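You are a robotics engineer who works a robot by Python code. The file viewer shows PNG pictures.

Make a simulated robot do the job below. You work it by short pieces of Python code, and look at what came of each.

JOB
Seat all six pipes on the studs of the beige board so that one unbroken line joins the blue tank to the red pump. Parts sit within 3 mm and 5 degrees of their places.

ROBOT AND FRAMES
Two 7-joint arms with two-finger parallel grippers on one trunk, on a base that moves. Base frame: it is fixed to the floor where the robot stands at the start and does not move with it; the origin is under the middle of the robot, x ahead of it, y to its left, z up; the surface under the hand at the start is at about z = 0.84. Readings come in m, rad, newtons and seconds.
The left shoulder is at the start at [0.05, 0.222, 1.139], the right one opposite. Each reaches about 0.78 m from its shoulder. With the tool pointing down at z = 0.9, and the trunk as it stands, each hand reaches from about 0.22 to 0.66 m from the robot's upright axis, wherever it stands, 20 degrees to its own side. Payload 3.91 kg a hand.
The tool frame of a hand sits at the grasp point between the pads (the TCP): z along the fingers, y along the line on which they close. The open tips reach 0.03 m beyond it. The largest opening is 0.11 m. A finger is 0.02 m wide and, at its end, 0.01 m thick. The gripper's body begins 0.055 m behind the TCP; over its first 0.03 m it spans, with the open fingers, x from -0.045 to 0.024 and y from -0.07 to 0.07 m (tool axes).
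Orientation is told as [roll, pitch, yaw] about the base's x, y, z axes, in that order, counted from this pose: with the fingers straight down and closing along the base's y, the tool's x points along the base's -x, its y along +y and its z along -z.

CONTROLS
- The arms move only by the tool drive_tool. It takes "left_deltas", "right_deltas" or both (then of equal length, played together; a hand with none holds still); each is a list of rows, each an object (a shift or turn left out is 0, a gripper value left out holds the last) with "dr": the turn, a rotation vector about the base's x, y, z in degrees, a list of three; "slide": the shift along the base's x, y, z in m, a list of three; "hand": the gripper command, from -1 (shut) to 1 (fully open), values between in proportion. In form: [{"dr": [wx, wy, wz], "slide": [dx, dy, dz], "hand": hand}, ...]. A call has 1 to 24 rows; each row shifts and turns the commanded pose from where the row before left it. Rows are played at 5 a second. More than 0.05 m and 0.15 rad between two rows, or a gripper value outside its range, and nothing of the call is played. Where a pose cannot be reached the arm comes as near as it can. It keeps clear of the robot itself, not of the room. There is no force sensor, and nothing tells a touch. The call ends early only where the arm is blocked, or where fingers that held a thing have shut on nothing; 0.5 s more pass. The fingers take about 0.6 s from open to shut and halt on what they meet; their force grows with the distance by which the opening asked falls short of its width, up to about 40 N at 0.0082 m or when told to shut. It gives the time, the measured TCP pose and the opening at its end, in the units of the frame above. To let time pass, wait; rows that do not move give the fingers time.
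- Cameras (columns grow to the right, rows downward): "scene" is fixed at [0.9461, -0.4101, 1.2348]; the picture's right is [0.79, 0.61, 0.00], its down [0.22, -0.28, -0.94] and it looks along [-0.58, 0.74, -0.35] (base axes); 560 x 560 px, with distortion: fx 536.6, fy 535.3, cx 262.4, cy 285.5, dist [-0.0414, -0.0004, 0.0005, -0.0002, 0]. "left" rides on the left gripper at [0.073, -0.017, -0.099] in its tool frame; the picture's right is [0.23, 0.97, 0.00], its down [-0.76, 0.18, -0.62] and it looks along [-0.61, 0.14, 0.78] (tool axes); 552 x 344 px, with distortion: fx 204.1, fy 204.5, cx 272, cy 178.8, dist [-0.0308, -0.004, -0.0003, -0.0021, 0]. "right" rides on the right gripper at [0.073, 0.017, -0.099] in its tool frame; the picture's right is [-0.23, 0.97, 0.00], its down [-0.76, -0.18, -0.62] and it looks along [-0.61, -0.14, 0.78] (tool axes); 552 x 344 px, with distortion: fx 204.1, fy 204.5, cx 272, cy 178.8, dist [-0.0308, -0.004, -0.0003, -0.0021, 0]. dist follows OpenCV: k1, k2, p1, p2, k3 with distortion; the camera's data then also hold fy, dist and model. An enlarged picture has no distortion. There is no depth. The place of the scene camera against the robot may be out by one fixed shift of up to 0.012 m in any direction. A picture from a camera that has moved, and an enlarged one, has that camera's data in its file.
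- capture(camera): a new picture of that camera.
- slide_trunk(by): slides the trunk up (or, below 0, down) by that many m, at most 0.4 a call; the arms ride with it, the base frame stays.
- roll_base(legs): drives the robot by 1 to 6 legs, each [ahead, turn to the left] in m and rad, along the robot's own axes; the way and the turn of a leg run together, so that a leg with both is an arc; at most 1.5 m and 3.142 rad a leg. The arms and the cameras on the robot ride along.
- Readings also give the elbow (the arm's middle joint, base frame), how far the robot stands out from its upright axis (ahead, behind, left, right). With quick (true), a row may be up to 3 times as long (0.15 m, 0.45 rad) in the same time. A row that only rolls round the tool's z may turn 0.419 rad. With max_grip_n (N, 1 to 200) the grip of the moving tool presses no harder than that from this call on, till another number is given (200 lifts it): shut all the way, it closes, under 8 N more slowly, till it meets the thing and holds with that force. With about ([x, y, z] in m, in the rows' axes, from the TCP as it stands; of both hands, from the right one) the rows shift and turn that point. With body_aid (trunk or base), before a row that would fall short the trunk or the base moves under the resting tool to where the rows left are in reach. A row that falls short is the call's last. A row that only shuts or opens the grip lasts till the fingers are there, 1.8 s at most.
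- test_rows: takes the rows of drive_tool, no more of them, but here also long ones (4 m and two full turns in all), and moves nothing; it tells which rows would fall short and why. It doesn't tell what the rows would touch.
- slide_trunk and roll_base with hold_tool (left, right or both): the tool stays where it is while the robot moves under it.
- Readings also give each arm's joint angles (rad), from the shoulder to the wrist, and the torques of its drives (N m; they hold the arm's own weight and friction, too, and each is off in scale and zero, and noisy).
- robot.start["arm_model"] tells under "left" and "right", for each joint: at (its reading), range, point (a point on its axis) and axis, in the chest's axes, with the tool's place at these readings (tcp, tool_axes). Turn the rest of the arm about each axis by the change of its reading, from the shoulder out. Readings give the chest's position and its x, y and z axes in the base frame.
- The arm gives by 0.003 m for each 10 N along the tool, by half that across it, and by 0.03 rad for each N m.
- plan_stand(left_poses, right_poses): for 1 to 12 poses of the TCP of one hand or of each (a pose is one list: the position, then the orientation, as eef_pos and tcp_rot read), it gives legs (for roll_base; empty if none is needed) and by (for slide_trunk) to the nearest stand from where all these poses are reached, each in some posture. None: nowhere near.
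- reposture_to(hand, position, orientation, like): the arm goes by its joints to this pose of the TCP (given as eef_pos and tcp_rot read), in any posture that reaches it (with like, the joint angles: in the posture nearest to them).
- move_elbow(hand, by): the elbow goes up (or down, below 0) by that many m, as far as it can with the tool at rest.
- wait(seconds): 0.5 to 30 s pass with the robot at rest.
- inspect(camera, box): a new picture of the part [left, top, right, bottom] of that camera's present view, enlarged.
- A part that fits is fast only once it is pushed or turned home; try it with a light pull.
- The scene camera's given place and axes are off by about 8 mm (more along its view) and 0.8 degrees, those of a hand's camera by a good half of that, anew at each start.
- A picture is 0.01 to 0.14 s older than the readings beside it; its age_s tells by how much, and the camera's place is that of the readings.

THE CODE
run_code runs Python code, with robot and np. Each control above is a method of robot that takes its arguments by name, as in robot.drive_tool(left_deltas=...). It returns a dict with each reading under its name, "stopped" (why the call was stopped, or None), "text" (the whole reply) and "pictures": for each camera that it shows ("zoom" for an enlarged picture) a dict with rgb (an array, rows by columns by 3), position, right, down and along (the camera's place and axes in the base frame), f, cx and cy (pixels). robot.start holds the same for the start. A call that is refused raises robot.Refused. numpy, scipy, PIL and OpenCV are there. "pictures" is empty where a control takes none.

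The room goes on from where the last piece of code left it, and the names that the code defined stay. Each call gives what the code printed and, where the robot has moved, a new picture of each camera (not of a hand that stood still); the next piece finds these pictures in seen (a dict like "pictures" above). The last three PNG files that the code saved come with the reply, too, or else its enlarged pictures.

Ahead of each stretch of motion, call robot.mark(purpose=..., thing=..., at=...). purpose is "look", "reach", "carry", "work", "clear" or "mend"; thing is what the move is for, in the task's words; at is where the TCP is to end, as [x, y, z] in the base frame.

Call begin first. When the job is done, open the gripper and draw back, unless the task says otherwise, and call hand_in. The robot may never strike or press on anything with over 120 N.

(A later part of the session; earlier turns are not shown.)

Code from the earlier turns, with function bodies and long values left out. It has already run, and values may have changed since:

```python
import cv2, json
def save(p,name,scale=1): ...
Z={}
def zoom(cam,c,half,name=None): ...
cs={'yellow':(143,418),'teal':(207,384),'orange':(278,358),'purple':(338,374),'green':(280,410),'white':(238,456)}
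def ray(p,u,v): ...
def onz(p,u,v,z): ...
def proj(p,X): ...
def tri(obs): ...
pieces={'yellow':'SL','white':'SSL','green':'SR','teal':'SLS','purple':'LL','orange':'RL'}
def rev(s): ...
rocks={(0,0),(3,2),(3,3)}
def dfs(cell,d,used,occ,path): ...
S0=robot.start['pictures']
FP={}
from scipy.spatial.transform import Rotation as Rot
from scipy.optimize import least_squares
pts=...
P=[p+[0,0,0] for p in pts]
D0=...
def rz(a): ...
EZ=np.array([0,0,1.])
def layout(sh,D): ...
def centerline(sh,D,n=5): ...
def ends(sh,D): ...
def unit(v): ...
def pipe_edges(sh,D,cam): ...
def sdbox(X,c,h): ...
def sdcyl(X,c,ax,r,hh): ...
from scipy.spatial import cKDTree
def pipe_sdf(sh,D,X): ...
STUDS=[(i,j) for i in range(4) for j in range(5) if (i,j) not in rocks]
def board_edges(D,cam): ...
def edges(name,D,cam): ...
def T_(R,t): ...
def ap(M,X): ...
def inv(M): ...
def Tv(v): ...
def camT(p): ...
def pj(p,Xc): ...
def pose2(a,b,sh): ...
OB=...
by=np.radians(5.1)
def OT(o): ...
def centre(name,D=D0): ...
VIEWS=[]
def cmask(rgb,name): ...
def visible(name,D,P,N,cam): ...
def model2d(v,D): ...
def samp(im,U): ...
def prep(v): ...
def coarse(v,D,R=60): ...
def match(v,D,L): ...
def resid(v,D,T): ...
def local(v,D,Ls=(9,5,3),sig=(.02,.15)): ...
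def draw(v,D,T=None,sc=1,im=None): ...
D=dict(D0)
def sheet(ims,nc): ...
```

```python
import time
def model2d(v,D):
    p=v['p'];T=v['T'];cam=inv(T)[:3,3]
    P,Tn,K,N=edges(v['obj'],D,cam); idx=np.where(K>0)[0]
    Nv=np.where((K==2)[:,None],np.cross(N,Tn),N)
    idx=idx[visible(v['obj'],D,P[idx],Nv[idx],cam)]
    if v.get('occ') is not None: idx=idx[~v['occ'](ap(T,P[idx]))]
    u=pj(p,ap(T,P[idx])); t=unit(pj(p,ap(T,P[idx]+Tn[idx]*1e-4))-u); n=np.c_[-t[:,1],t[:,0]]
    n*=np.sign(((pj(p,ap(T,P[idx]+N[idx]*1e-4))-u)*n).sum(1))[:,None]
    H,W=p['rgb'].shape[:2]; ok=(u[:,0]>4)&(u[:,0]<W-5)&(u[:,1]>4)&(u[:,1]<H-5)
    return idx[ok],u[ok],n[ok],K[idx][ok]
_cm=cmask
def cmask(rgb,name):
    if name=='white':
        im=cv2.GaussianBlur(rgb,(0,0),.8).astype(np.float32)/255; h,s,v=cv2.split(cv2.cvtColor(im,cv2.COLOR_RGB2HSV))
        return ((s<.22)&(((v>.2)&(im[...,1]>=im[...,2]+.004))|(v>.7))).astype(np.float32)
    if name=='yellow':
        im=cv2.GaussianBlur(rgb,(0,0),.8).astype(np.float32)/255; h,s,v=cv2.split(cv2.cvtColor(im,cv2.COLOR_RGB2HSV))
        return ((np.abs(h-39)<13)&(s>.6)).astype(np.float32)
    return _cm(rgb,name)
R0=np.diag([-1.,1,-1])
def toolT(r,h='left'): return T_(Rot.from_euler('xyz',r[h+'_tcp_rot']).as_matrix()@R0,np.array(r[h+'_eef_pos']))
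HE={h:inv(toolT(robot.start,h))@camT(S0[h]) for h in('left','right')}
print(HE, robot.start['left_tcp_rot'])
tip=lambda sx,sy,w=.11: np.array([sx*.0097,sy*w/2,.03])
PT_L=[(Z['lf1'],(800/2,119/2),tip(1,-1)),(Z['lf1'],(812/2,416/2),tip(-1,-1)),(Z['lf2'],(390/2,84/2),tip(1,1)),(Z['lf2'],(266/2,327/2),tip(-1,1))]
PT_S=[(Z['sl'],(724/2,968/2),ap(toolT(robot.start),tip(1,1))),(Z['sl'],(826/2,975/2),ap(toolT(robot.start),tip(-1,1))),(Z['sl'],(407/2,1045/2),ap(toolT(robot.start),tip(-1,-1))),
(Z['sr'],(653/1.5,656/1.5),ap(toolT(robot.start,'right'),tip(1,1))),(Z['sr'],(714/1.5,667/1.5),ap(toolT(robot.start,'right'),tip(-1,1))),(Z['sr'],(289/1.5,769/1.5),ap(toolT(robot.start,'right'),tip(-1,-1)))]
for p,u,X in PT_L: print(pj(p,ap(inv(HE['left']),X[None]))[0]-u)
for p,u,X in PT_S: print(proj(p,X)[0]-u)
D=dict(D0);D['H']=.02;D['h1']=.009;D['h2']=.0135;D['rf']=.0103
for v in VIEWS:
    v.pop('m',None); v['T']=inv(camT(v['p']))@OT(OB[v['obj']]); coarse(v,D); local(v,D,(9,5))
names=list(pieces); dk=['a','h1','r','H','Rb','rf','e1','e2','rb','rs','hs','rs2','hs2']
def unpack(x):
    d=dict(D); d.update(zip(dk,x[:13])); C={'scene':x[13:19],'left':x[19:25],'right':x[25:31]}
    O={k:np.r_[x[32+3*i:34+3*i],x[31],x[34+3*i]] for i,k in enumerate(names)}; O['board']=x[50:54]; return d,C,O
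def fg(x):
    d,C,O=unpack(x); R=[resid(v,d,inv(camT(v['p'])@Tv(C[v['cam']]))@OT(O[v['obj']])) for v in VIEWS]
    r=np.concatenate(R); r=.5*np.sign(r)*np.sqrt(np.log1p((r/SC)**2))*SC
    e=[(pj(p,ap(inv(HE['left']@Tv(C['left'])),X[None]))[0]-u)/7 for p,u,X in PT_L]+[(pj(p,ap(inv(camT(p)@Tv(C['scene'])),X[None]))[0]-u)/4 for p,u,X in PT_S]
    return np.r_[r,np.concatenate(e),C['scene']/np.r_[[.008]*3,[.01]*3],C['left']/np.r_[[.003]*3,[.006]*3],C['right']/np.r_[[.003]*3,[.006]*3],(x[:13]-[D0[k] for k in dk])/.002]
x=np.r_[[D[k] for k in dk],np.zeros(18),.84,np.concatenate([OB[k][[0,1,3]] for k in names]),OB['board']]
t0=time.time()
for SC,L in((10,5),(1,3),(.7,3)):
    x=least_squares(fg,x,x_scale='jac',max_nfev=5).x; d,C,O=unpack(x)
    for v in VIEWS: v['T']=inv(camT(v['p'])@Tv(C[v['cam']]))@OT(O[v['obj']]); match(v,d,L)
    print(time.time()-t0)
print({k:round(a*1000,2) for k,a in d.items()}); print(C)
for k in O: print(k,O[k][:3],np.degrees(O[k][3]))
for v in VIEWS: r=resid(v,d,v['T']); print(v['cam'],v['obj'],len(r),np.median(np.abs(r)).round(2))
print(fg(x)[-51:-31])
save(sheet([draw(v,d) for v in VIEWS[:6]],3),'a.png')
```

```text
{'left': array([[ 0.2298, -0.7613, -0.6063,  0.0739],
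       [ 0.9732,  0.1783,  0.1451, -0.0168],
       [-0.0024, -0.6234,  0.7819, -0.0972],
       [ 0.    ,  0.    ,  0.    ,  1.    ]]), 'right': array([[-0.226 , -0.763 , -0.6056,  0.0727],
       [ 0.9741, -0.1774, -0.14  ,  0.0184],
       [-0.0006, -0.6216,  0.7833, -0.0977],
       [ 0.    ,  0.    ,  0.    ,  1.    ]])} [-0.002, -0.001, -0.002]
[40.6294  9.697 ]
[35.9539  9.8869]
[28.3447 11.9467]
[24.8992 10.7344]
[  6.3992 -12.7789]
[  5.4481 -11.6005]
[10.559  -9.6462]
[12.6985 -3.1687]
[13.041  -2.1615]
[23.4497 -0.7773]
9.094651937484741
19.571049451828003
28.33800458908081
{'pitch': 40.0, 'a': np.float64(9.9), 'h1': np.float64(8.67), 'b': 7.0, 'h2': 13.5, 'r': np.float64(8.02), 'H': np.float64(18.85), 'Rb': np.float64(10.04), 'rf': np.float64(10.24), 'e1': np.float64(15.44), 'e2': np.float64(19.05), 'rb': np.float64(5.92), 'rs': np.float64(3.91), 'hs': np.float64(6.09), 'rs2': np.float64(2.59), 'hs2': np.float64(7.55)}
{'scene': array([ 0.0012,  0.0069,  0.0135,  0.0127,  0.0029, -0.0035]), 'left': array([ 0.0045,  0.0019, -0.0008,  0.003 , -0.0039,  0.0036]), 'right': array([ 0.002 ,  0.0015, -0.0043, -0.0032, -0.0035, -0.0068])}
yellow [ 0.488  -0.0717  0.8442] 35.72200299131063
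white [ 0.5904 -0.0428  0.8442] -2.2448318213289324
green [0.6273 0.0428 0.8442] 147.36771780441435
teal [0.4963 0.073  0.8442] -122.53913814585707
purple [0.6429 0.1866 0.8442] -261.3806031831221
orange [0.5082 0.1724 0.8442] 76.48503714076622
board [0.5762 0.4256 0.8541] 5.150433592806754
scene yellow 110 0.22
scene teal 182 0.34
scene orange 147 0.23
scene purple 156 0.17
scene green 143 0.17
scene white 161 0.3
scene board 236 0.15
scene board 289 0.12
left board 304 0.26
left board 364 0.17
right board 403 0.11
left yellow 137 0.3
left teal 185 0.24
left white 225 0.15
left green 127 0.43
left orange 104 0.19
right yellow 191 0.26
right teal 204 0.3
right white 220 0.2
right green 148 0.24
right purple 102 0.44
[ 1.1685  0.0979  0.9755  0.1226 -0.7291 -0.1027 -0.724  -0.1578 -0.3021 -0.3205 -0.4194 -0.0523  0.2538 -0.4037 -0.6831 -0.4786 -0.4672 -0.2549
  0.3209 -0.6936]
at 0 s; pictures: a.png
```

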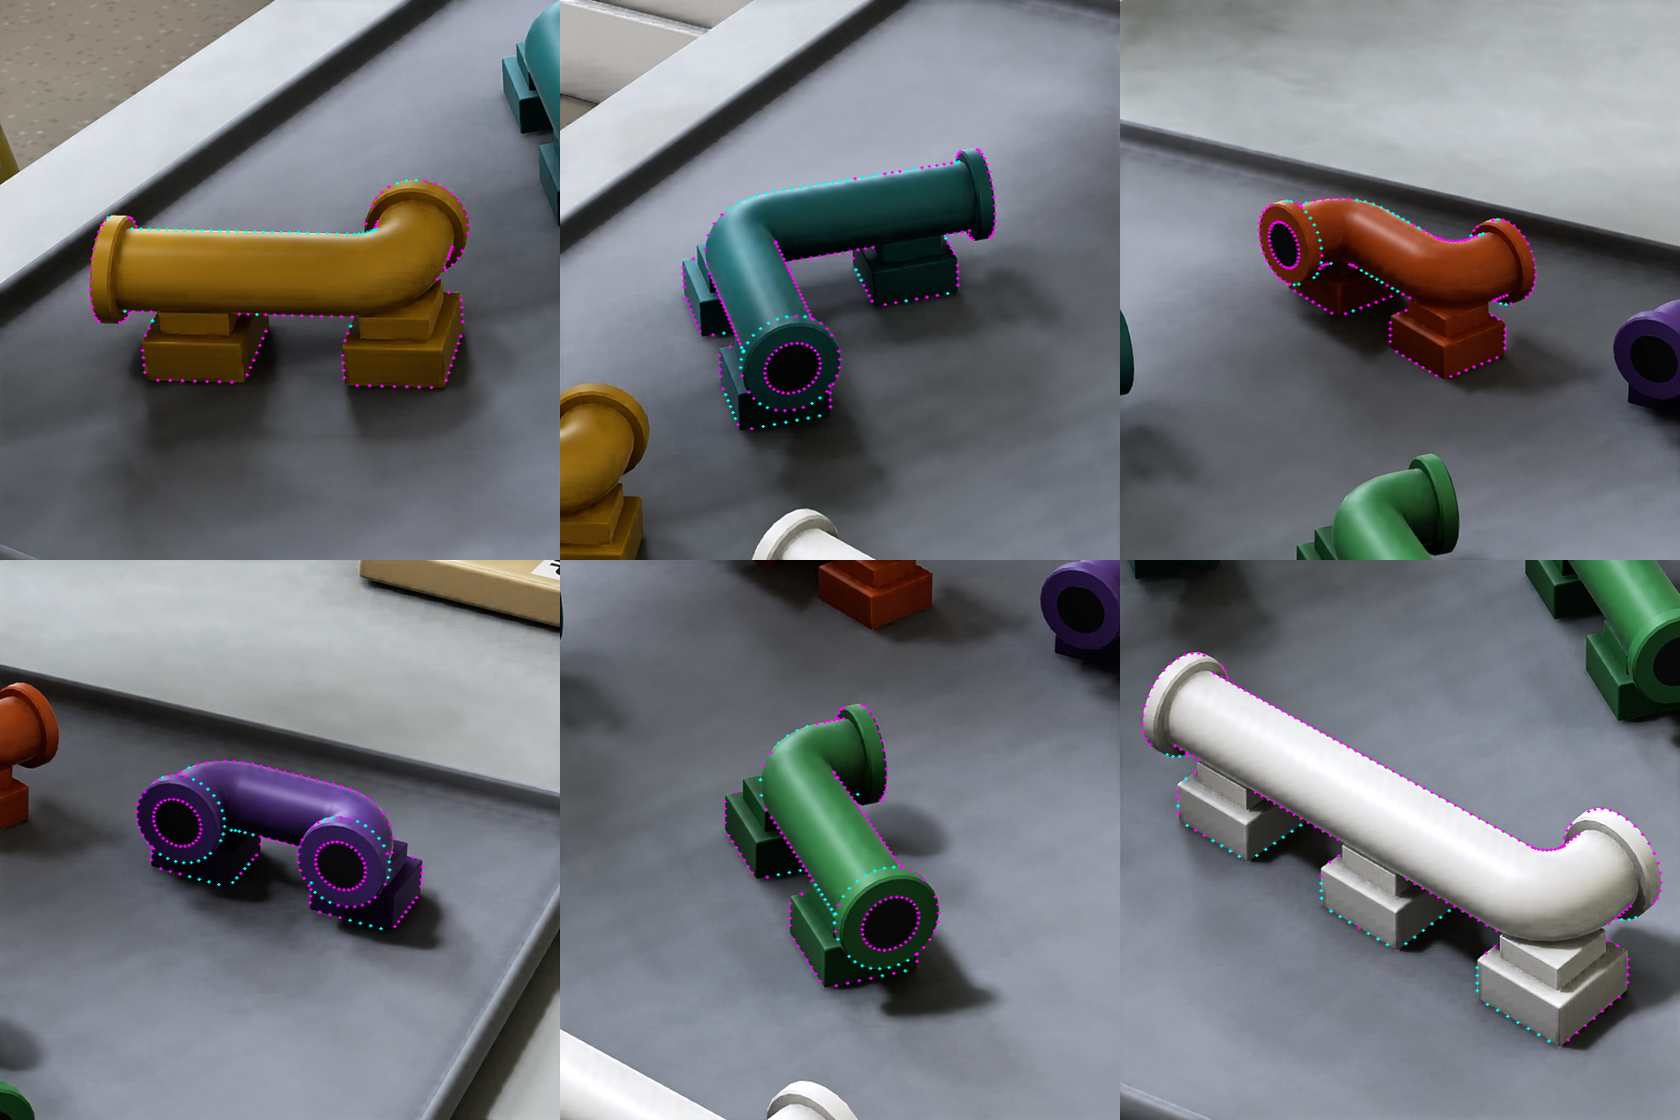

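```python
D={k:float(a) for k,a in d.items()}; OB={k:a.copy() for k,a in O.items()}; CC={k:a.copy() for k,a in C.items()}
HE_L=HE['left']@Tv(CC['left']); TS=camT(S0['scene'])@Tv(CC['scene'])
robot.mark(purpose='reach',thing='green pipe',at=[0.548,0.098,1.134])
r=robot.roll_base(legs=[[0,-1.615],[-0.22,0],[0,0.568]]); print(r['text']); last=r
print(r['pictures'].keys())
```

```text
t: 7.3
left_eef_pos: [0.5478, 0.1085, 1.1344]
left_tcp_rot: [0.0, -0.001, -1.027]
left_grip_width: 0.11
left_joint angles: [-0.154, 2.128, 0.333, 1.709, 2.136, -1.627, 0.293]
left_joint torques: [6.07, 6.9, 5.42, -2.81, 0.02, -0.05, 0.07]
left_elbow: [0.4602, 0.3819, 1.2989]
right_eef_pos: [0.2517, -0.1017, 1.0898]
right_tcp_rot: [0.0, 0.0, -1.031]
right_grip_width: 0.1101
right_joint angles: [1.847, 0.098, -1.438, 1.463, -1.312, 1.754, -1.733]
right_joint torques: [11.23, 1.84, 6.01, -0.71, 0.16, -0.03, 0.01]
right_elbow: [-0.0169, -0.187, 1.2213]
trunk travel left (down, up): [-0.381, 0.102]
robot x, y, heading: [0.0079, 0.2203, -1.031]
stands out: [0.446, 0.293, 0.541, 0.293]
chest position: [0.0084, 0.2187, 1.138]
chest axes: [[0.5155, -0.8569, -0.0001], [0.8569, 0.5155, 0.0003], [-0.0002, -0.0002, 1.0]]
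dict_keys([])
at 7 s; pictures: scene, right, left
```

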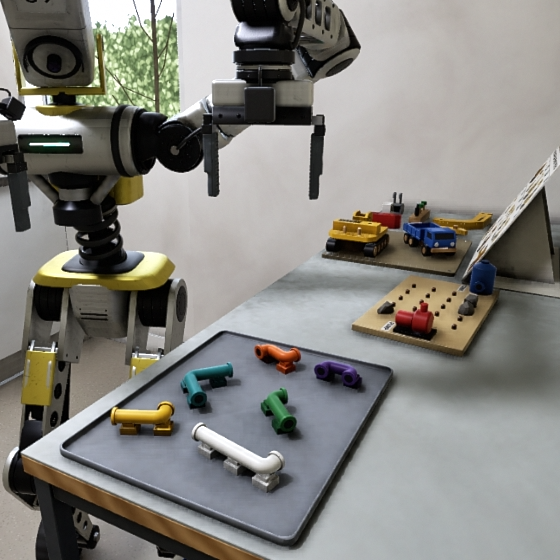

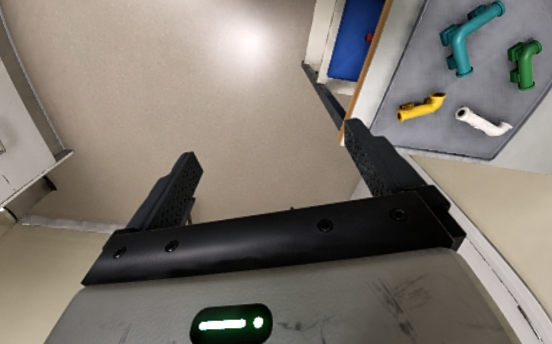

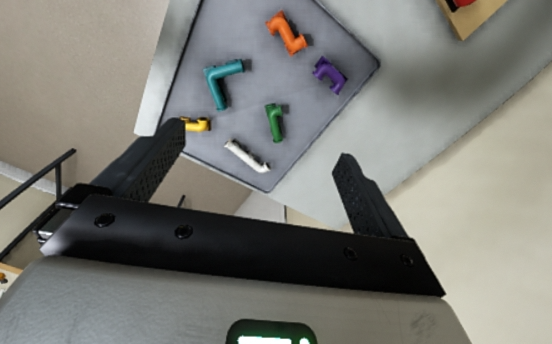

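```python
ST={'l0':dict(T=toolT(robot.start),Tc=camT(S0['left']))}
TR0=camT(S0['right'])@Tv(CC['right'])
def freeze(v):
    idx,q,n=v['M']; v['P']=edges(v['obj'],D,inv(v['T'])[:3,3])[0][idx]
    for k in('m','im','mb'): v.pop(k,None)
for v in VIEWS: freeze(v)
def rfast(v,T): return ((pj(v['p'],ap(T,v['P']))-v['M'][1])*v['M'][2]).sum(1)
def raybox(o,X,lo,hi):
    d=X-o; d=np.where(np.abs(d)<1e-9,1e-9,d); a=(np.array(lo)-o)/d; b=(np.array(hi)-o)/d
    t0=np.minimum(a,b).max(1); t1=np.maximum(a,b).min(1); return (t0<t1)&(t0<1)&(t1>0)
def gripocc(Ttc,w,m=.0012):
    def f(Xc):
        X=ap(Ttc,Xc); o=Ttc[:3,3]; h=raybox(o,X,[-.045,-.072,-.09],[.025,.072,-.053])
        for s in(1,-1):
            for y0,y1,z1 in((w/2-m*.3,w/2+.011+m,.03+m),(w/2,w/2+.017+m,.005)):
                h|=raybox(o,X,[-.01-m,min(s*y0,s*y1),-.055],[.01+m,max(s*y0,s*y1),z1])
        return h
    return f
def shot(cam,Tco,name,pts=None,minhalf=None):
    base=S0[cam]; P=edges(name,D,inv(Tco)[:3,3])[0] if pts is None else pts; X=ap(Tco,P)
    if X[:,2].min()<.02 or np.abs(X[:,:2]/X[:,2:]).max()>2: return None
    u=proj(dict(base,position=np.zeros(3),right=[1,0,0],down=[0,1,0],along=[0,0,1]),X); H,W=base['rgb'].shape[:2]
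    ins=(u[:,0]>0)&(u[:,0]<W)&(u[:,1]>0)&(u[:,1]<H)
    if ins.mean()<.5: return None
    lo,hi=u[ins].min(0),u[ins].max(0); c=(lo+hi)/2; half=max((hi-lo)[0]/2+5,((hi-lo)[1]/2+5)*W/H,minhalf or (47 if cam=='scene' else 46))
    return zoom(cam,c,min(half,270))
ONTRAY=set(pieces)
def station(r,objs=None,R=24):
    st='l%d'%len(ST); T=toolT(r); p=robot.capture(camera='left')['pictures']['left']; ST[st]=dict(T=T,Tc=camT(p),r=r); out=[]
    occ=gripocc(HE_L,r['left_grip_width'])
    for k in (objs if objs is not None else list(ONTRAY)):
        Tco=inv(T@HE_L)@OT(OB[k]); p=shot('left',Tco,k)
        if p is None: continue
        v=dict(p=p,cam='left',st=st,obj=k,T=Tco,occ=occ)
        if len(model2d(v,D)[0])<50: continue
        c=coarse(v,D,R); q=local(v,D,(7,4,3)); print(st,k,c[0],q)
        if q and q[0]>40 and q[1]<.6: freeze(v); VIEWS.append(v); out.append(v)
    return st,out
def lg(M): return np.r_[M[:3,3],Rot.from_matrix(M[:3,:3]).as_rotvec()]
def lin(v):
    # robust local refit, then a 6x6 square-root information about it
    C=T_(np.eye(3),v['P'].mean(0)); Ci=inv(C); T0=v['T']
    r=rfast(v,T0); w=1/np.sqrt(1+(r/.7)**2)
    J=np.stack([(rfast(v,T0@C@Tv(e*1e-6)@Ci)-r)/1e-6 for e in np.eye(6)],1)*w[:,None]/2.
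    Q,Rm=np.linalg.qr(J); v['lin']=(Ci@inv(T0),C,Rm,Q.T@(r*w/2.))
def rlin(v,T):
    if 'lin' not in v: lin(v)
    A,C,Rm,b=v['lin']; return Rm@lg(A@T@C)+b
SIGT=np.r_[[.0006]*3,[.0015]*3]
def bundle(verbose=True):
    global HE_L,TS,TR0
    sts=[s for s in ST if any(v['st']==s for v in VIEWS)]
    def un(x):
        O={k:np.r_[x[19+3*i:21+3*i],x[18],x[21+3*i]] for i,k in enumerate(names)}; O['board']=x[37:41]
        return TS@Tv(x[:6]),HE_L@Tv(x[6:12]),TR0@Tv(x[12:18]),O,{s:ST[s]['T']@Tv(x[43+6*i:49+6*i]) for i,s in enumerate(sts)}
    def f(x):
        ts,he,tr,O,S=un(x); Ci={s:inv(S[s]@he) for s in sts}; Ci['s']=inv(ts); Ci['r0']=inv(tr); OTs={k:OT(o) for k,o in O.items()}
        R=[rlin(v,Ci[v['st']]@OTs[v['obj']]) for v in VIEWS]
        R=[a/np.sqrt(np.sqrt(1+(a@a)/25)) for a in R]
        e=[(pj(p,ap(inv(he),(X+[0,np.sign(X[1])*x[41],x[42]])[None]))[0]-u)/3 for p,u,X in PT_L]+[(pj(p,ap(Ci['s'],X[None]))[0]-u)/4 for p,u,X in PT_S]
        return np.r_[np.concatenate(R),np.concatenate(e),x[41:43]/.0007,lg(inv(HE['left'])@he)/np.r_[[.004]*3,[.007]*3],lg(inv(camT(S0['right']))@tr)/np.r_[[.004]*3,[.007]*3],x[43:]/np.tile(SIGT,len(sts))]
    x=np.r_[np.zeros(18),OB['white'][2],np.concatenate([OB[k][[0,1,3]] for k in names]),OB['board'],0,0,np.concatenate([ST[s].get('x',np.zeros(6)) for s in sts])]
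    o=least_squares(f,x,x_scale='jac',max_nfev=8); x=o.x; ts,he,tr,O,S=un(x); sd=np.sqrt(np.diag(np.linalg.inv(o.jac.T@o.jac)))
    TS,HE_L,TR0=ts,he,tr; OB.update(O)
    for i,s in enumerate(sts): ST[s]['fit']=S[s]; ST[s]['x']=x[43+6*i:49+6*i]
    print('cost',round(o.cost,1),'HE',lg(inv(HE['left'])@he)*1000,'pos',he[:3,3]*1000,'sd',sd[6:12]*1000,'tip',x[41:43]*1000)
    if verbose:
        for k in O: print(k,O[k][:3],np.degrees(O[k][3]).round(2))
    for s in sts[-4:]: print(s,'fit-read mm',(S[s][:3,3]-ST[s]['T'][:3,3])*1000,ST[s]['x'][3:]*1000)
st,vs=station(last); print(lg(inv(HE['left'])@inv(ST[st]['T'])@ST[st]['Tc'])*1000)
bundle()
save(sheet([draw(v,D) for v in vs],3),'a.png')
```

```text
l1 yellow [6. 2.] (128, 0.14)
l1 white [6. 0.] (219, 0.13)
l1 teal [6. 2.] (197, 0.36)
l1 orange [6. 2.] (154, 0.39)
l1 green [4. 2.] (164, 0.42)
l1 purple [6. 0.] (157, 0.42)
[-1.1359 -0.3195 -0.3012  0.4206 -3.5309  3.1127]
cost 28.3 HE [ 4.5354  1.9645 -1.1652  2.3503 -3.9823  2.3613] pos [ 74.1227 -12.2474 -99.3869] sd [0.3182 0.4219 0.6102 1.3352 1.7005 1.5754] tip [ 0.8046 -0.2327]
yellow [ 0.4892 -0.0716  0.8446] 35.93
white [ 0.5916 -0.0424  0.8446] -2.05
green [0.6282 0.0433 0.8446] 147.54
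teal [0.4972 0.0731 0.8446] -122.37
purple [0.6433 0.1872 0.8446] -261.19
orange [0.5087 0.1726 0.8446] 76.64
board [0.5761 0.426  0.8545] 5.31
l0 fit-read mm [ 0.0738 -0.2141  0.0486] [-0.7034  0.9255 -1.9318]
l1 fit-read mm [-0.3527 -0.0505  0.17  ] [ 1.2808 -0.8221  1.8666]
at 7 s; pictures: a.png
```

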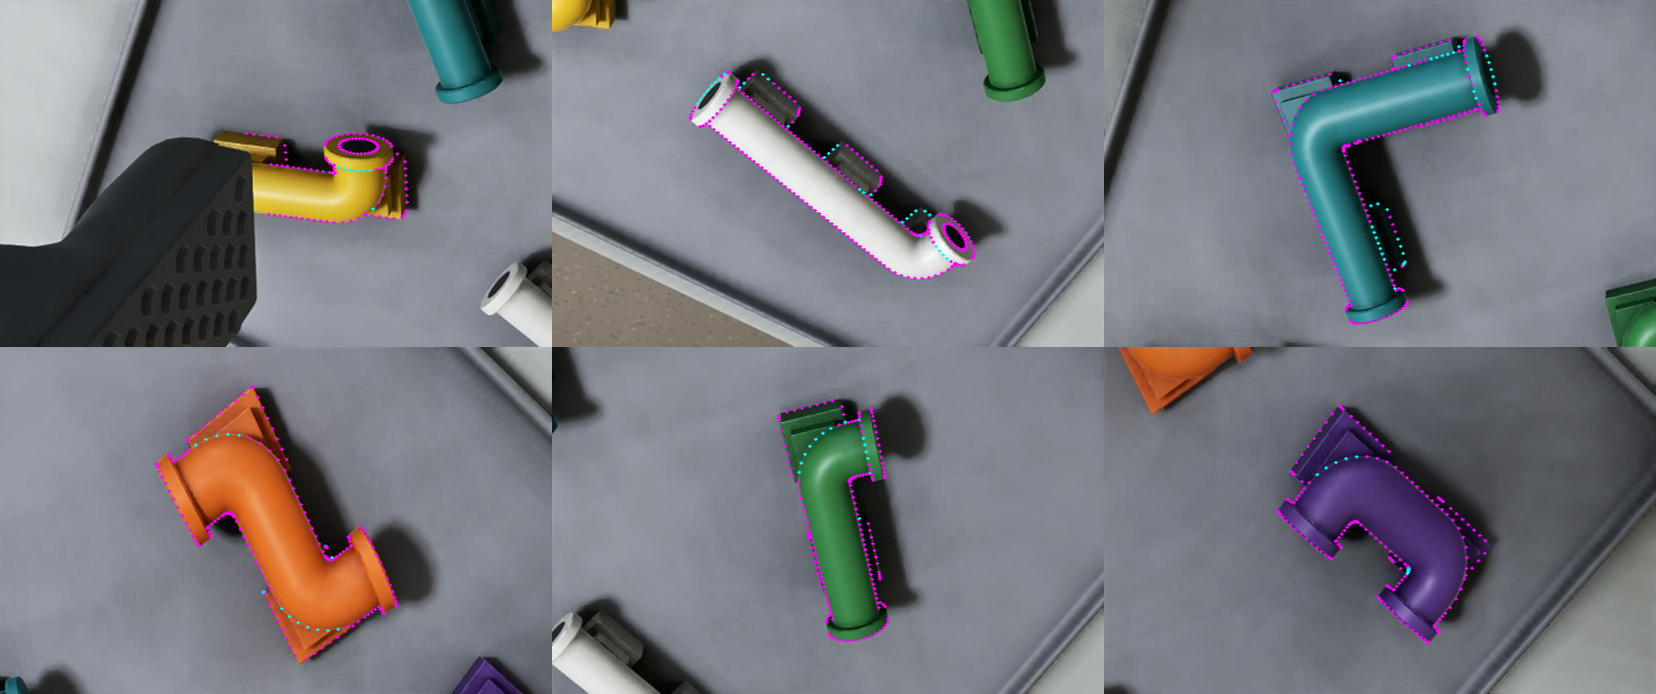

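```python
rad=np.radians
TGT={'teal':((2,0),90),'white':((0,3),-90),'purple':((1,4),90),'yellow':((1,3),-90),'green':((2,3),-90),'orange':((2,4),90)}
def target(k): (i,j),a=TGT[k]; return OT(OB['board'])@T_(rz(rad(a)),np.array([i*.04,j*.04,0]))
GR={'green':([.0175,0,.0415],180),'yellow':([.0175,0,.0415],0),'white':([.04,0,.0415],0),'teal':([.0195,0,.0415],180),'purple':([0,.02,.033],0),'orange':([0,-.02,.033],0)}
def G(k): return T_(rz(rad(GR[k][1]))@R0,np.array(GR[k][0]))
def up(T,h): M=T.copy(); M[2,3]+=h; return M
def yaw(T): M=T[:3,:3]@R0; return np.arctan2(M[1,0],M[0,0])
def rpy(T): return Rot.from_matrix(T[:3,:3]@R0).as_euler('xyz')
def longrows(T0,Ts):
    rows=[]
    for T in Ts:
        rows.append(dict(slide=(T[:3,3]-T0[:3,3]).tolist(),dr=[0,0,float(np.degrees(yaw(T)-yaw(T0)))])); T0=T
    return rows
for seq in(['green','orange','purple'],['teal','white','yellow']):
    Ts=[]
    for k in seq:
        a=OT(OB[k])@G(k); b=target(k)@G(k); print(k,a[:3,3],np.degrees(yaw(a)).round(1),b[:3,3],np.degrees(yaw(b)).round(1))
        Ts+=[up(a,.08),a,up(a,.1),up(b,.08),up(b,-.008),up(b,.08)]
    print(robot.test_rows(left_deltas=longrows(toolT(last),Ts))['text'])
def cp(p,T): return dict(p,position=T[:3,3],right=T[:3,0],down=T[:3,1],along=T[:3,2])
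Bi=inv(OT(OB['board'])); TL0=ST['l0']['fit']@HE_L
print('pump top',ap(Bi,tri([(cp(Z['sb1'],TS),655/1.5,276/1.5),(cp(Z['lb1'],TL0),204/2,611/2)])[0]))
print('rock32',ap(Bi,tri([(cp(Z['sb2'],TS),(1369-840)/1.5,425/1.5),(cp(Z['lb2'],TL0),287/2,531/2)])[0]))
for z in(.06,.065,.07,.075): print('tank top',ap(Bi,onz(cp(Z['sb2'],TS),(1532-840)/1.5,74/1.5,OB['board'][2]+z)))
print('tank port',ap(Bi,tri([(cp(Z['lb2'],TL0),714/2,588/2),(cp(Z['sb2'],TS),(1472-840)/1.5,304/1.5)])[0]))
print('pump port',ap(Bi,onz(cp(Z['lb1'],TL0),374/2,505/2,OB['board'][2]+.019)))
ims=[]
for p,T in((Z['sb'],TS),(Z['lb'],TL0)):
    im=None
    for k in pieces: im=draw(dict(p=p,obj=k,T=inv(T)@target(k)),D,sc=2,im=im)
    ims.append(im)
save(ims[0],'a.png');save(ims[1],'b.png')
```

```text
green [0.6135 0.0527 0.8861] -32.5 [0.6462 0.5355 0.896 ] 95.3
orange [0.5282 0.1679 0.8776] 76.6 [0.6608 0.5946 0.8875] 95.3
purple [0.6236 0.1842 0.8776] 98.8 [0.5812 0.5872 0.8875] 95.3
every row is in reach
teal [0.4867 0.0566 0.8861] 57.6 [0.6539 0.4528 0.896 ] -84.7
white [ 0.6316 -0.0438  0.8861] -2.0 [0.5687 0.5057 0.896 ] -84.7
yellow [ 0.5034 -0.0613  0.8861] 35.9 [0.6064 0.5318 0.896 ] -84.7
every row is in reach
pump top [ 0.0799 -0.0507  0.0525]
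rock32 [0.118  0.0841 0.0199]
tank top [0.1183 0.2235 0.06  ]
tank top [0.121  0.2061 0.065 ]
tank top [0.1238 0.1886 0.07  ]
tank top [0.1265 0.1712 0.075 ]
tank port [0.1202 0.1807 0.0191]
pump port [ 0.08  -0.021  0.019]
at 7 s; pictures: scene, a.png, b.png
```

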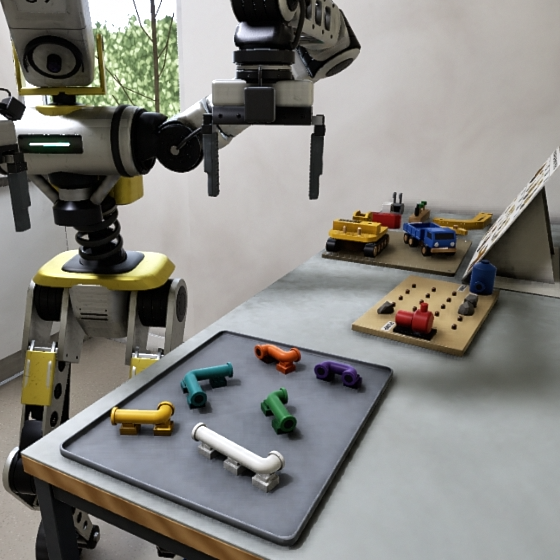

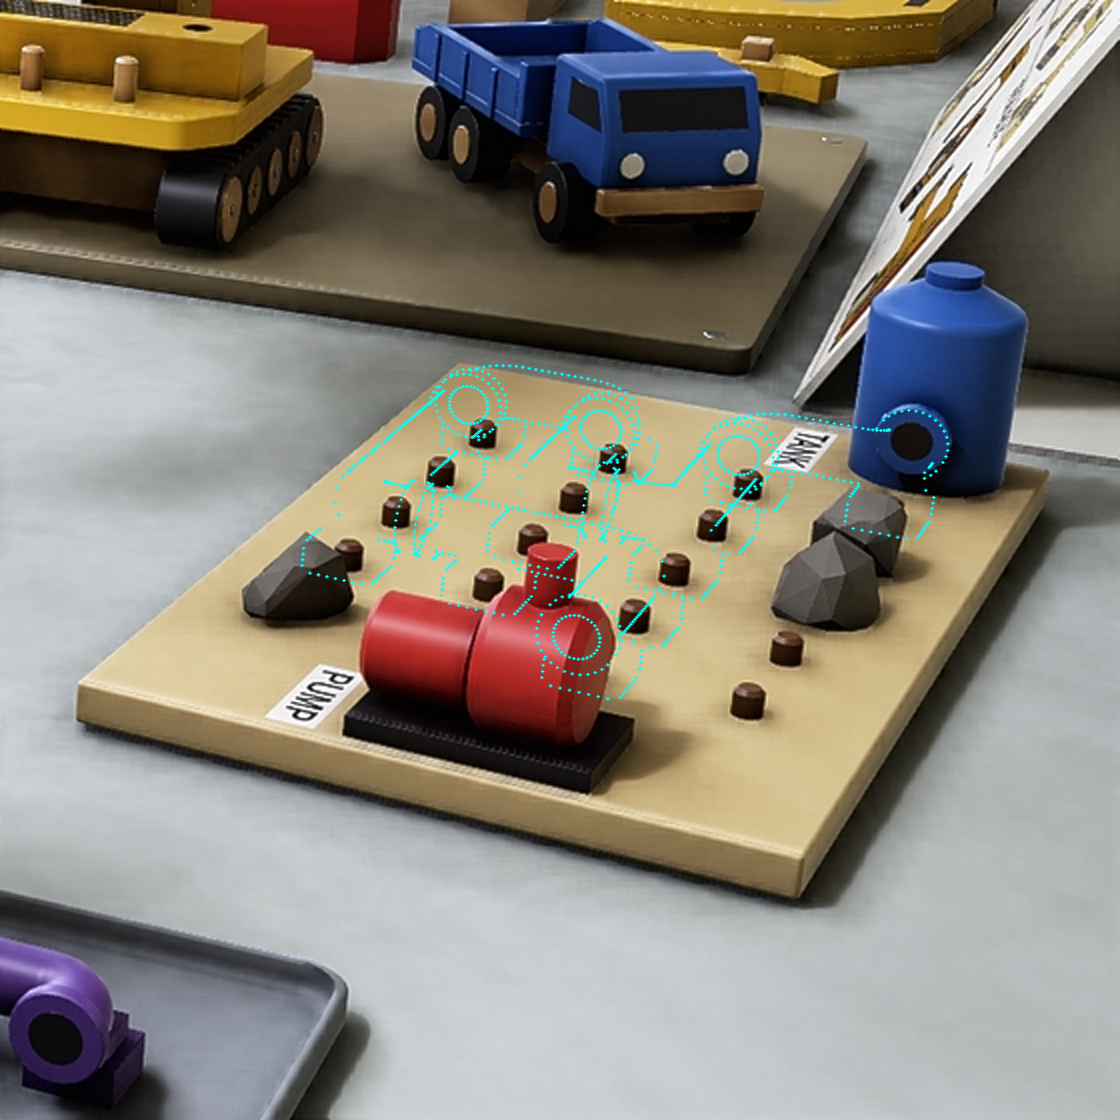

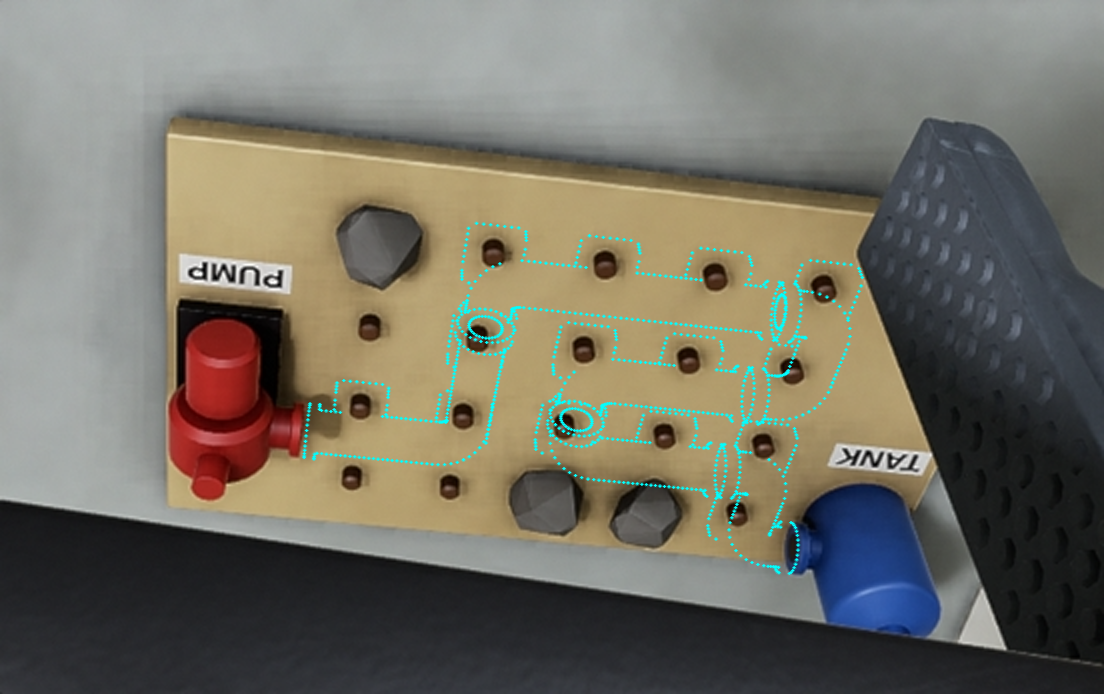

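```python
CMD=T_(rz(yaw(ST['l1']['fit']))@R0,ST['l1']['fit'][:3,3]); LOG=[]
def hv(w): return float(np.clip(w/.055-1,-1,1))
def play(Ts,ws=None,**kw):
    global CMD,last
    rows=[];A=CMD
    for i,T in enumerate(Ts):
        row=dict(slide=(T[:3,3]-A[:3,3]).tolist(),dr=np.degrees(Rot.from_matrix(T[:3,:3]@A[:3,:3].T).as_rotvec()).tolist()); A=T
        if ws is not None and ws[i] is not None: row['hand']=hv(ws[i])
        rows.append(row)
    r=robot.drive_tool(left_deltas=rows,**kw); CMD=A.copy(); last=r; M=toolT(r); LOG.append((CMD.copy(),r))
    print('rows',len(rows),'t',r['t'],'stopped',r['stopped'],'w',r['left_grip_width'],'pos',M[:3,3],'read-cmd mm',(M[:3,3]-CMD[:3,3])*1000,'mrad',Rot.from_matrix(M[:3,:3]@CMD[:3,:3].T).as_rotvec()*1000)
    print('  q',r['left_joint angles'],'tau',r['left_joint torques'],'chest',r['chest position'])
    if r['stopped']: print(r['text'])
    return r
def curve(A,B,h0,h1,r0=0.,r1=1.,vmax=.042,wmax=.143):
    # Bezier that leaves and arrives upright; the turn runs between fractions r0 and r1 of the time
    a,b=A[:3,3],B[:3,3]; c=[a,a+EZ*h0 if h0 else a+(b+EZ*h1-a)/3,b+EZ*h1,b]
    if h0: c=[a,a+EZ*h0*.6,a+EZ*h0,b+EZ*h1,b+EZ*h1*.6,b]
    from scipy.special import comb
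    s=np.linspace(0,1,400); m=len(c)-1; P=sum(comb(m,k)*(s**k*(1-s)**(m-k))[:,None]*c[k] for k in range(m+1)); L=np.r_[0,np.cumsum(np.linalg.norm(np.diff(P,axis=0),axis=1))]
    def ease(t,e):
        g=np.linspace(0,1,401); v=np.minimum(1,np.minimum(g,1-g)/e+.15); S=np.r_[0,np.cumsum((v[1:]+v[:-1])/2)]; return np.interp(t,g,S/S[-1])
    ea,eb=rpy(A),rpy(B)
    for n in range(3,25):
        t=np.arange(n+1)/n; l=ease(t,.25)*L[-1]; X=np.c_[[np.interp(l,L,P[:,k]) for k in range(3)]].T
        f=ease(np.clip((t-r0)/(r1-r0),0,1),.12); E=ea+np.outer(f,eb-ea)
        if np.linalg.norm(np.diff(X,axis=0),axis=1).max()<=vmax and np.linalg.norm(np.diff(E,axis=0),axis=1).max()<=wmax: break
    else: raise ValueError('too long')
    return [T_(Rot.from_euler('xyz',e).as_matrix()@R0,p) for e,p in zip(E[1:],X[1:])]
k='green'; g=OT(OB[k])@G(k)
robot.mark(purpose='reach',thing='green pipe',at=g[:3,3].tolist())
Ts=curve(CMD,up(g,.03),0,.07,0,.85); r=play(Ts,list(np.linspace(.11,.04,len(Ts)+1)[1:]))
st,vs=station(r); bundle(); print('fit-cmd',(ST[st]['fit'][:3,3]-CMD[:3,3])*1000,(rpy(ST[st]['fit'])-rpy(CMD))*1000)
save(sheet([draw(v,D) for v in vs],3),'a.png')
```

```text
rows 7 t 9.1 stopped None w 0.04 pos [0.6134 0.0527 0.9151] read-cmd mm [-0.0581 -0.0223 -0.967 ] mrad [ 1.6878 -1.0729  0.4956]
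  q [-0.873, 2.213, 0.354, 1.489, 2.091, -1.042, 0.627] tau [10.74, 3.97, 4.53, -2.0, -0.06, 0.04, 0.1] chest [0.0085, 0.219, 1.138]
l2 yellow [2. 0.] (157, 0.15)
l2 white [ 0. -2.] (101, 0.06)
l2 green [-24. -24.] None
l2 purple [-4. -2.] (196, 0.23)
cost 30.0 HE [ 4.6262  2.1637 -1.3476  2.9832 -4.5537  2.9408] pos [ 74.1026 -12.1499 -99.6539] sd [0.2744 0.3965 0.5636 1.1619 1.3751 1.3411] tip [ 0.8442 -0.3379]
yellow [ 0.4889 -0.0717  0.8445] 35.92
white [ 0.5913 -0.0425  0.8445] -2.08
green [0.628  0.0432 0.8445] 147.5
teal [0.4969 0.0731 0.8445] -122.42
purple [0.6432 0.1871 0.8445] -261.23
orange [0.5086 0.1725 0.8445] 76.6
board [0.5761 0.426  0.8544] 5.27
l0 fit-read mm [ 0.1546 -0.1493 -0.172 ] [-0.9508  0.5452 -1.9634]
l1 fit-read mm [-0.4377 -0.1997 -0.0761] [ 1.3885 -1.0598  1.8556]
l2 fit-read mm [0.0129 0.1369 0.5513] [0.0437 0.6404 0.1482]
fit-cmd [-0.0452  0.1146 -0.4157] [1.9562 0.6407 0.3487]
at 9 s; pictures: scene, left, a.png
```

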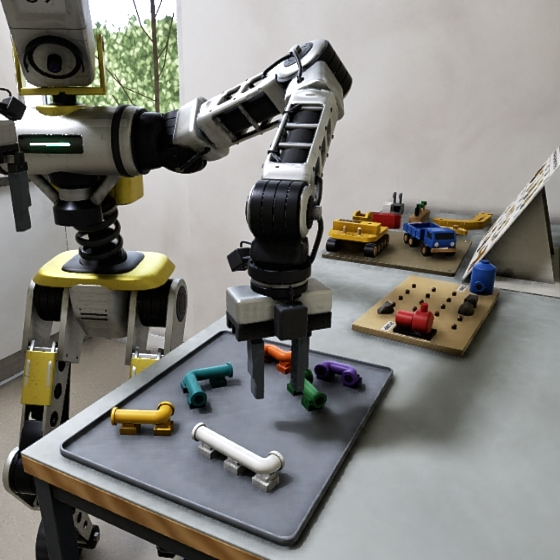

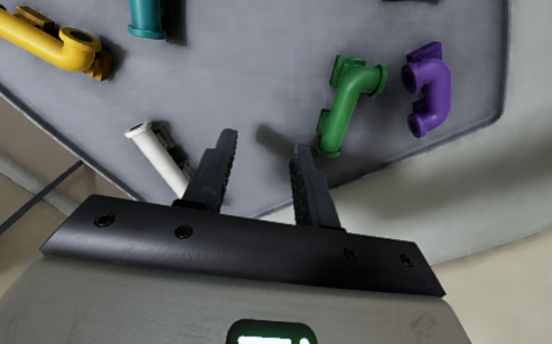

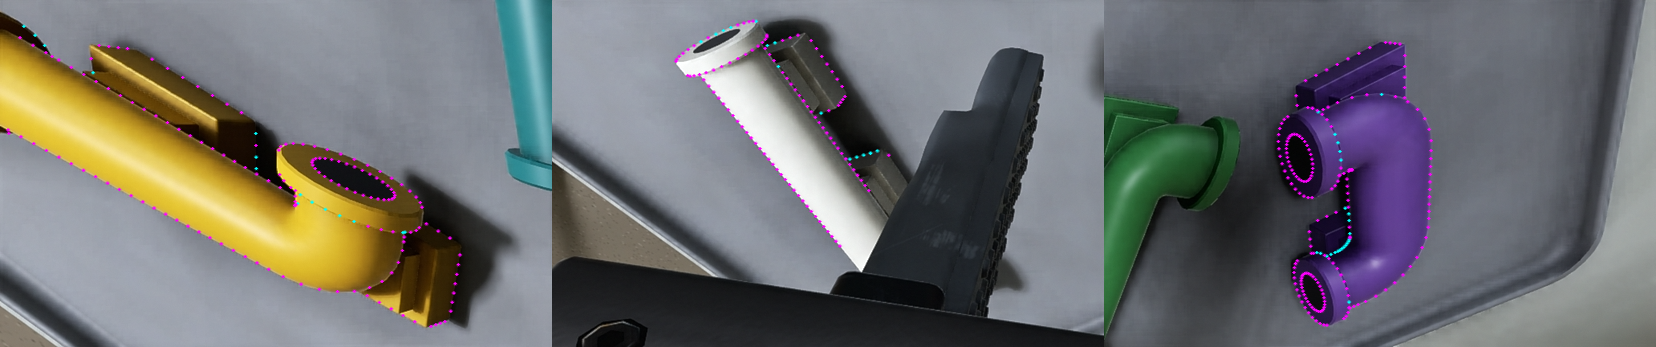

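```python
BK=['board']
def bundle(verbose=False):
    global HE_L,TS,TR0
    sts=[s for s in ST if any(v['st']==s for v in VIEWS)]; n1=21+3*len(names); n2=n1+1+3*len(BK)
    def un(x):
        O={k:np.r_[x[21+3*i:23+3*i],x[18],x[23+3*i]] for i,k in enumerate(names)}
        for i,k in enumerate(BK): O[k]=np.r_[x[n1+1+3*i:n1+3+3*i],x[n1],x[n1+3+3*i]]
        return TS@Tv(x[:6]),HE_L@Tv(x[6:12]),TR0@Tv(x[12:18]),O,{s:ST[s]['T']@Tv(x[n2+6*i:n2+6+6*i]) for i,s in enumerate(sts)}
    def f(x):
        ts,he,tr,O,S=un(x); Ci={s:inv(S[s]@he) for s in sts}; Ci['s']=inv(ts); Ci['r0']=inv(tr); OTs={k:OT(o) for k,o in O.items()}
        R=[rlin(v,Ci[v['st']]@OTs[v.get('key',v['obj'])]) for v in VIEWS]
        R=[a/np.sqrt(np.sqrt(1+(a@a)/25)) for a in R]
        e=[(pj(p,ap(inv(he),(X+[0,np.sign(X[1])*x[19],x[20]])[None]))[0]-u)/3 for p,u,X in PT_L]+[(pj(p,ap(Ci['s'],X[None]))[0]-u)/4 for p,u,X in PT_S]
        return np.r_[np.concatenate(R),np.concatenate(e),x[19:21]/.0007,lg(inv(HE['left'])@he)/np.r_[[.004]*3,[.007]*3],lg(inv(camT(S0['right']))@tr)/np.r_[[.004]*3,[.007]*3],x[n2:]/np.tile(SIGT,len(sts))]
    x=np.r_[np.zeros(18),OB['white'][2],0,0,np.concatenate([OB[k][[0,1,3]] for k in names]),OB['board'][2],np.concatenate([OB[k][[0,1,3]] for k in BK]),np.concatenate([ST[s].get('x',np.zeros(6)) for s in sts])]
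    o=least_squares(f,x,x_scale='jac',max_nfev=6); x=o.x; ts,he,tr,O,S=un(x)
    TS,HE_L,TR0=ts,he,tr; OB.update(O)
    for i,s in enumerate(sts): ST[s]['fit']=S[s]; ST[s]['x']=x[n2+6*i:n2+6+6*i]
    print('cost',round(o.cost,1),'HE pos',he[:3,3]*1000,'rot',lg(inv(HE['left'])@he)[3:]*1000,'board',O['board'])
    if verbose:
        for k in O: print(k,O[k][:3],np.degrees(O[k][3]).round(2))
    for s in sts[-1:]: print(s,'fit-read mm',(S[s][:3,3]-ST[s]['T'][:3,3])*1000,ST[s]['x'][3:]*1000)
def retire(k):
    nk=k+str(len(names)+len(BK)); (BK if k=='board' else names).append(nk); OB[nk]=OB[k].copy()
    for v in VIEWS:
        if v['obj']==k and 'key' not in v: v['key']=nk
def planar(vs,o,Ls=(12,8,5,3)):
    # vs carry Tc, the camera's pose; fits x, y and yaw of a standing part
    o=o.copy()
    for L in Ls:
        for v in vs: v['T']=inv(v['Tc'])@OT(o); match(v,D,L); v['P']=edges(v['obj'],D,inv(v['T'])[:3,3])[0][v['M'][0]]
        f=lambda x: np.r_[np.concatenate([rfast(v,inv(v['Tc'])@OT(np.r_[x[:2],o[2],x[2]])) for v in vs]),(x-o[[0,1,3]])*[100,100,3]]
        s=least_squares(f,o[[0,1,3]],loss='soft_l1' if L>4 else 'cauchy',x_scale=[.001,.001,.02]); o[[0,1,3]]=s.x
    for v in vs: v['T']=inv(v['Tc'])@OT(o)
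    return o,[len(v['P']) for v in vs],round(float(np.median(np.abs(s.fun))),2)
def sview(k,T=None):
    T=inv(TS)@(OT(OB[k]) if T is None else T); return dict(p=shot('scene',T,k),cam='scene',st='s',obj=k,T=T,Tc=TS)
def lview(k,st,T=None):
    Tc=ST[st].get('fit',ST[st]['T'])@HE_L; T=inv(Tc)@(OT(OB[k]) if T is None else T); p=shot('left',T,k)
    return None if p is None else dict(p=p,cam='left',st=st,obj=k,T=T,Tc=Tc,occ=gripocc(HE_L,ST[st]['r']['left_grip_width']))
retire('green')
pl=cp(S0['left'],ST[st]['fit']@HE_L); zt=OB['white'][2]
o=pose2(onz(pl,329,153,zt+.019),onz(pl,383,81,zt+.019),'SR'); o[2]=zt; OB['green']=o; print(o)
vs=[lview('green',st),sview('green')]; o,n,e=planar(vs,o,(16,12,8,5,3)); OB['green']=o; print(o[:3],np.degrees(o[3]),n,e)
for v in vs: freeze(v); VIEWS.append(v)
for k2 in['yellow','white','teal','purple','orange','board']:
    v=sview(k2); o,n,e=planar([v],OB[k2],(6,3)); print(k2,(o-OB[k2])*1000,n,e)
bundle(True)
save(sheet([draw(v,D,sc=1.5) for v in vs],2),'a.png')
```

```text
[0.6294 0.1083 0.8445 2.6677]
[0.6283 0.1065 0.8445] 152.93795713371875 [158, 128] 0.28
yellow [-0.1447  0.0912  0.     -1.4451] [108] 0.21
white [ 0.0553 -0.0431  0.     -0.4141] [156] 0.21
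teal [-0.0732 -0.056   0.      0.384 ] [208] 0.21
purple [-0.0297  0.0314  0.      0.1369] [157] 0.2
orange [ 0.2157 -0.285   0.      4.0207] [68] 0.35
board [-0.0239  0.1119  0.      0.4063] [357] 0.07
cost 30.4 HE pos [ 74.086  -12.1553 -99.6661] rot [ 3.0787 -4.4987  2.9892] board [0.5761 0.426  0.8544 0.092 ]
yellow [ 0.4889 -0.0717  0.8445] 35.92
white [ 0.5913 -0.0425  0.8445] -2.08
green [0.6283 0.1065 0.8445] 152.94
teal [0.4969 0.0731 0.8445] -122.42
purple [0.6432 0.1871 0.8445] -261.23
orange [0.5085 0.1725 0.8445] 76.61
green7 [0.628  0.0432 0.8445] 147.5
board [0.5761 0.426  0.8544] 5.27
l2 fit-read mm [0.0142 0.1321 0.5443] [-0.03    0.7183  0.1738]
at 9 s; pictures: a.png
```

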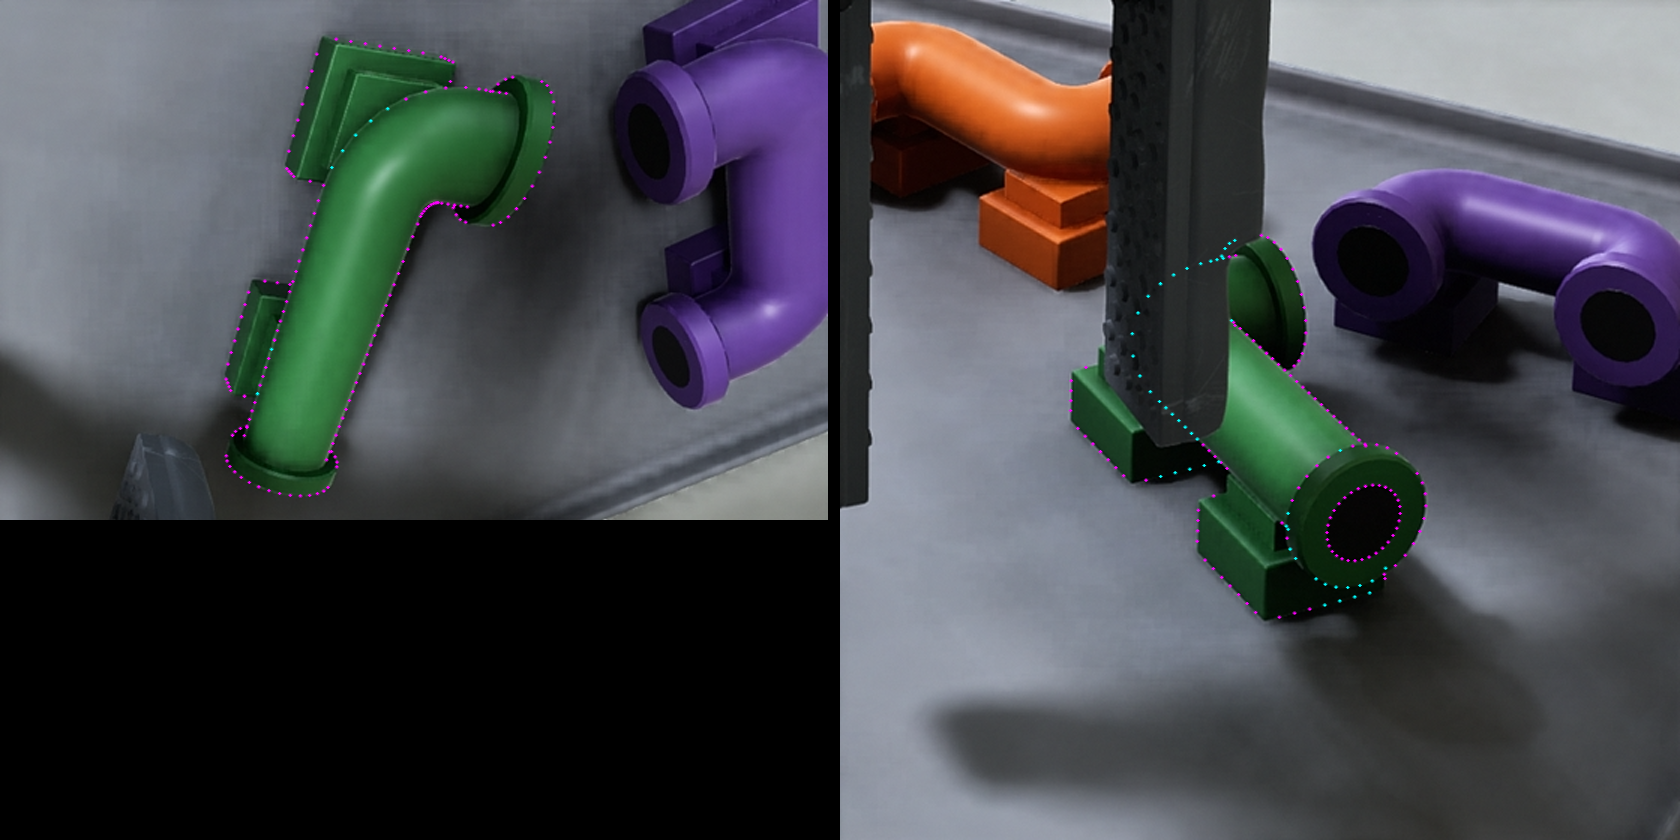

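```python
g=OT(OB[k])@G(k)
robot.mark(purpose='reach',thing='green pipe',at=g[:3,3].tolist())
Ts=curve(CMD,up(g,.026),.012,.016,0,.9,vmax=.025); r=play(Ts,list(np.linspace(.04,.032,len(Ts)+1)[1:]))
st,vs=station(r); bundle(True); print('fit-cmd',(ST[st]['fit'][:3,3]-CMD[:3,3])*1000,(rpy(ST[st]['fit'])-rpy(CMD))*1000)
save(sheet([draw(v,D,sc=1.5) for v in vs],2),'a.png')
```

```text
rows 4 t 10.5 stopped None w 0.0308 pos [0.6124 0.1175 0.912 ] read-cmd mm [-0.3641  2.9991  0.025 ] mrad [ 2.713   3.1048 -1.6367]
  q [-0.634, 2.051, 0.15, 1.639, 1.976, -1.045, 0.705] tau [8.53, 6.93, 5.18, -2.12, 0.02, -0.12, 0.09] chest [0.0085, 0.2188, 1.1375]
l3 white [ 2. -4.] (68, 0.25)
l3 green [ 6. -4.] (163, 0.26)
l3 purple [10. -4.] (137, 0.34)
cost 38.8 HE pos [ 74.1159 -12.193  -99.5671] rot [ 3.1587 -4.0699  1.9722] board [0.5756 0.4266 0.8544 0.093 ]
yellow [ 0.4888 -0.0711  0.8445] 35.97
white [ 0.5912 -0.0418  0.8445] -2.02
green [0.6281 0.1072 0.8445] 153.01
teal [0.4968 0.0736 0.8445] -122.36
purple [0.6429 0.1878 0.8445] -261.12
orange [0.5083 0.1731 0.8445] 76.67
green7 [0.6278 0.0439 0.8445] 147.56
board [0.5756 0.4266 0.8544] 5.33
l3 fit-read mm [ 0.5948 -1.2075 -0.3768] [ 1.3152 -0.7219 -0.2713]
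fit-cmd [ 0.2306  1.7916 -0.3518] [-0.3143  3.278  -1.3637]
at 11 s; pictures: scene, left, a.png
```

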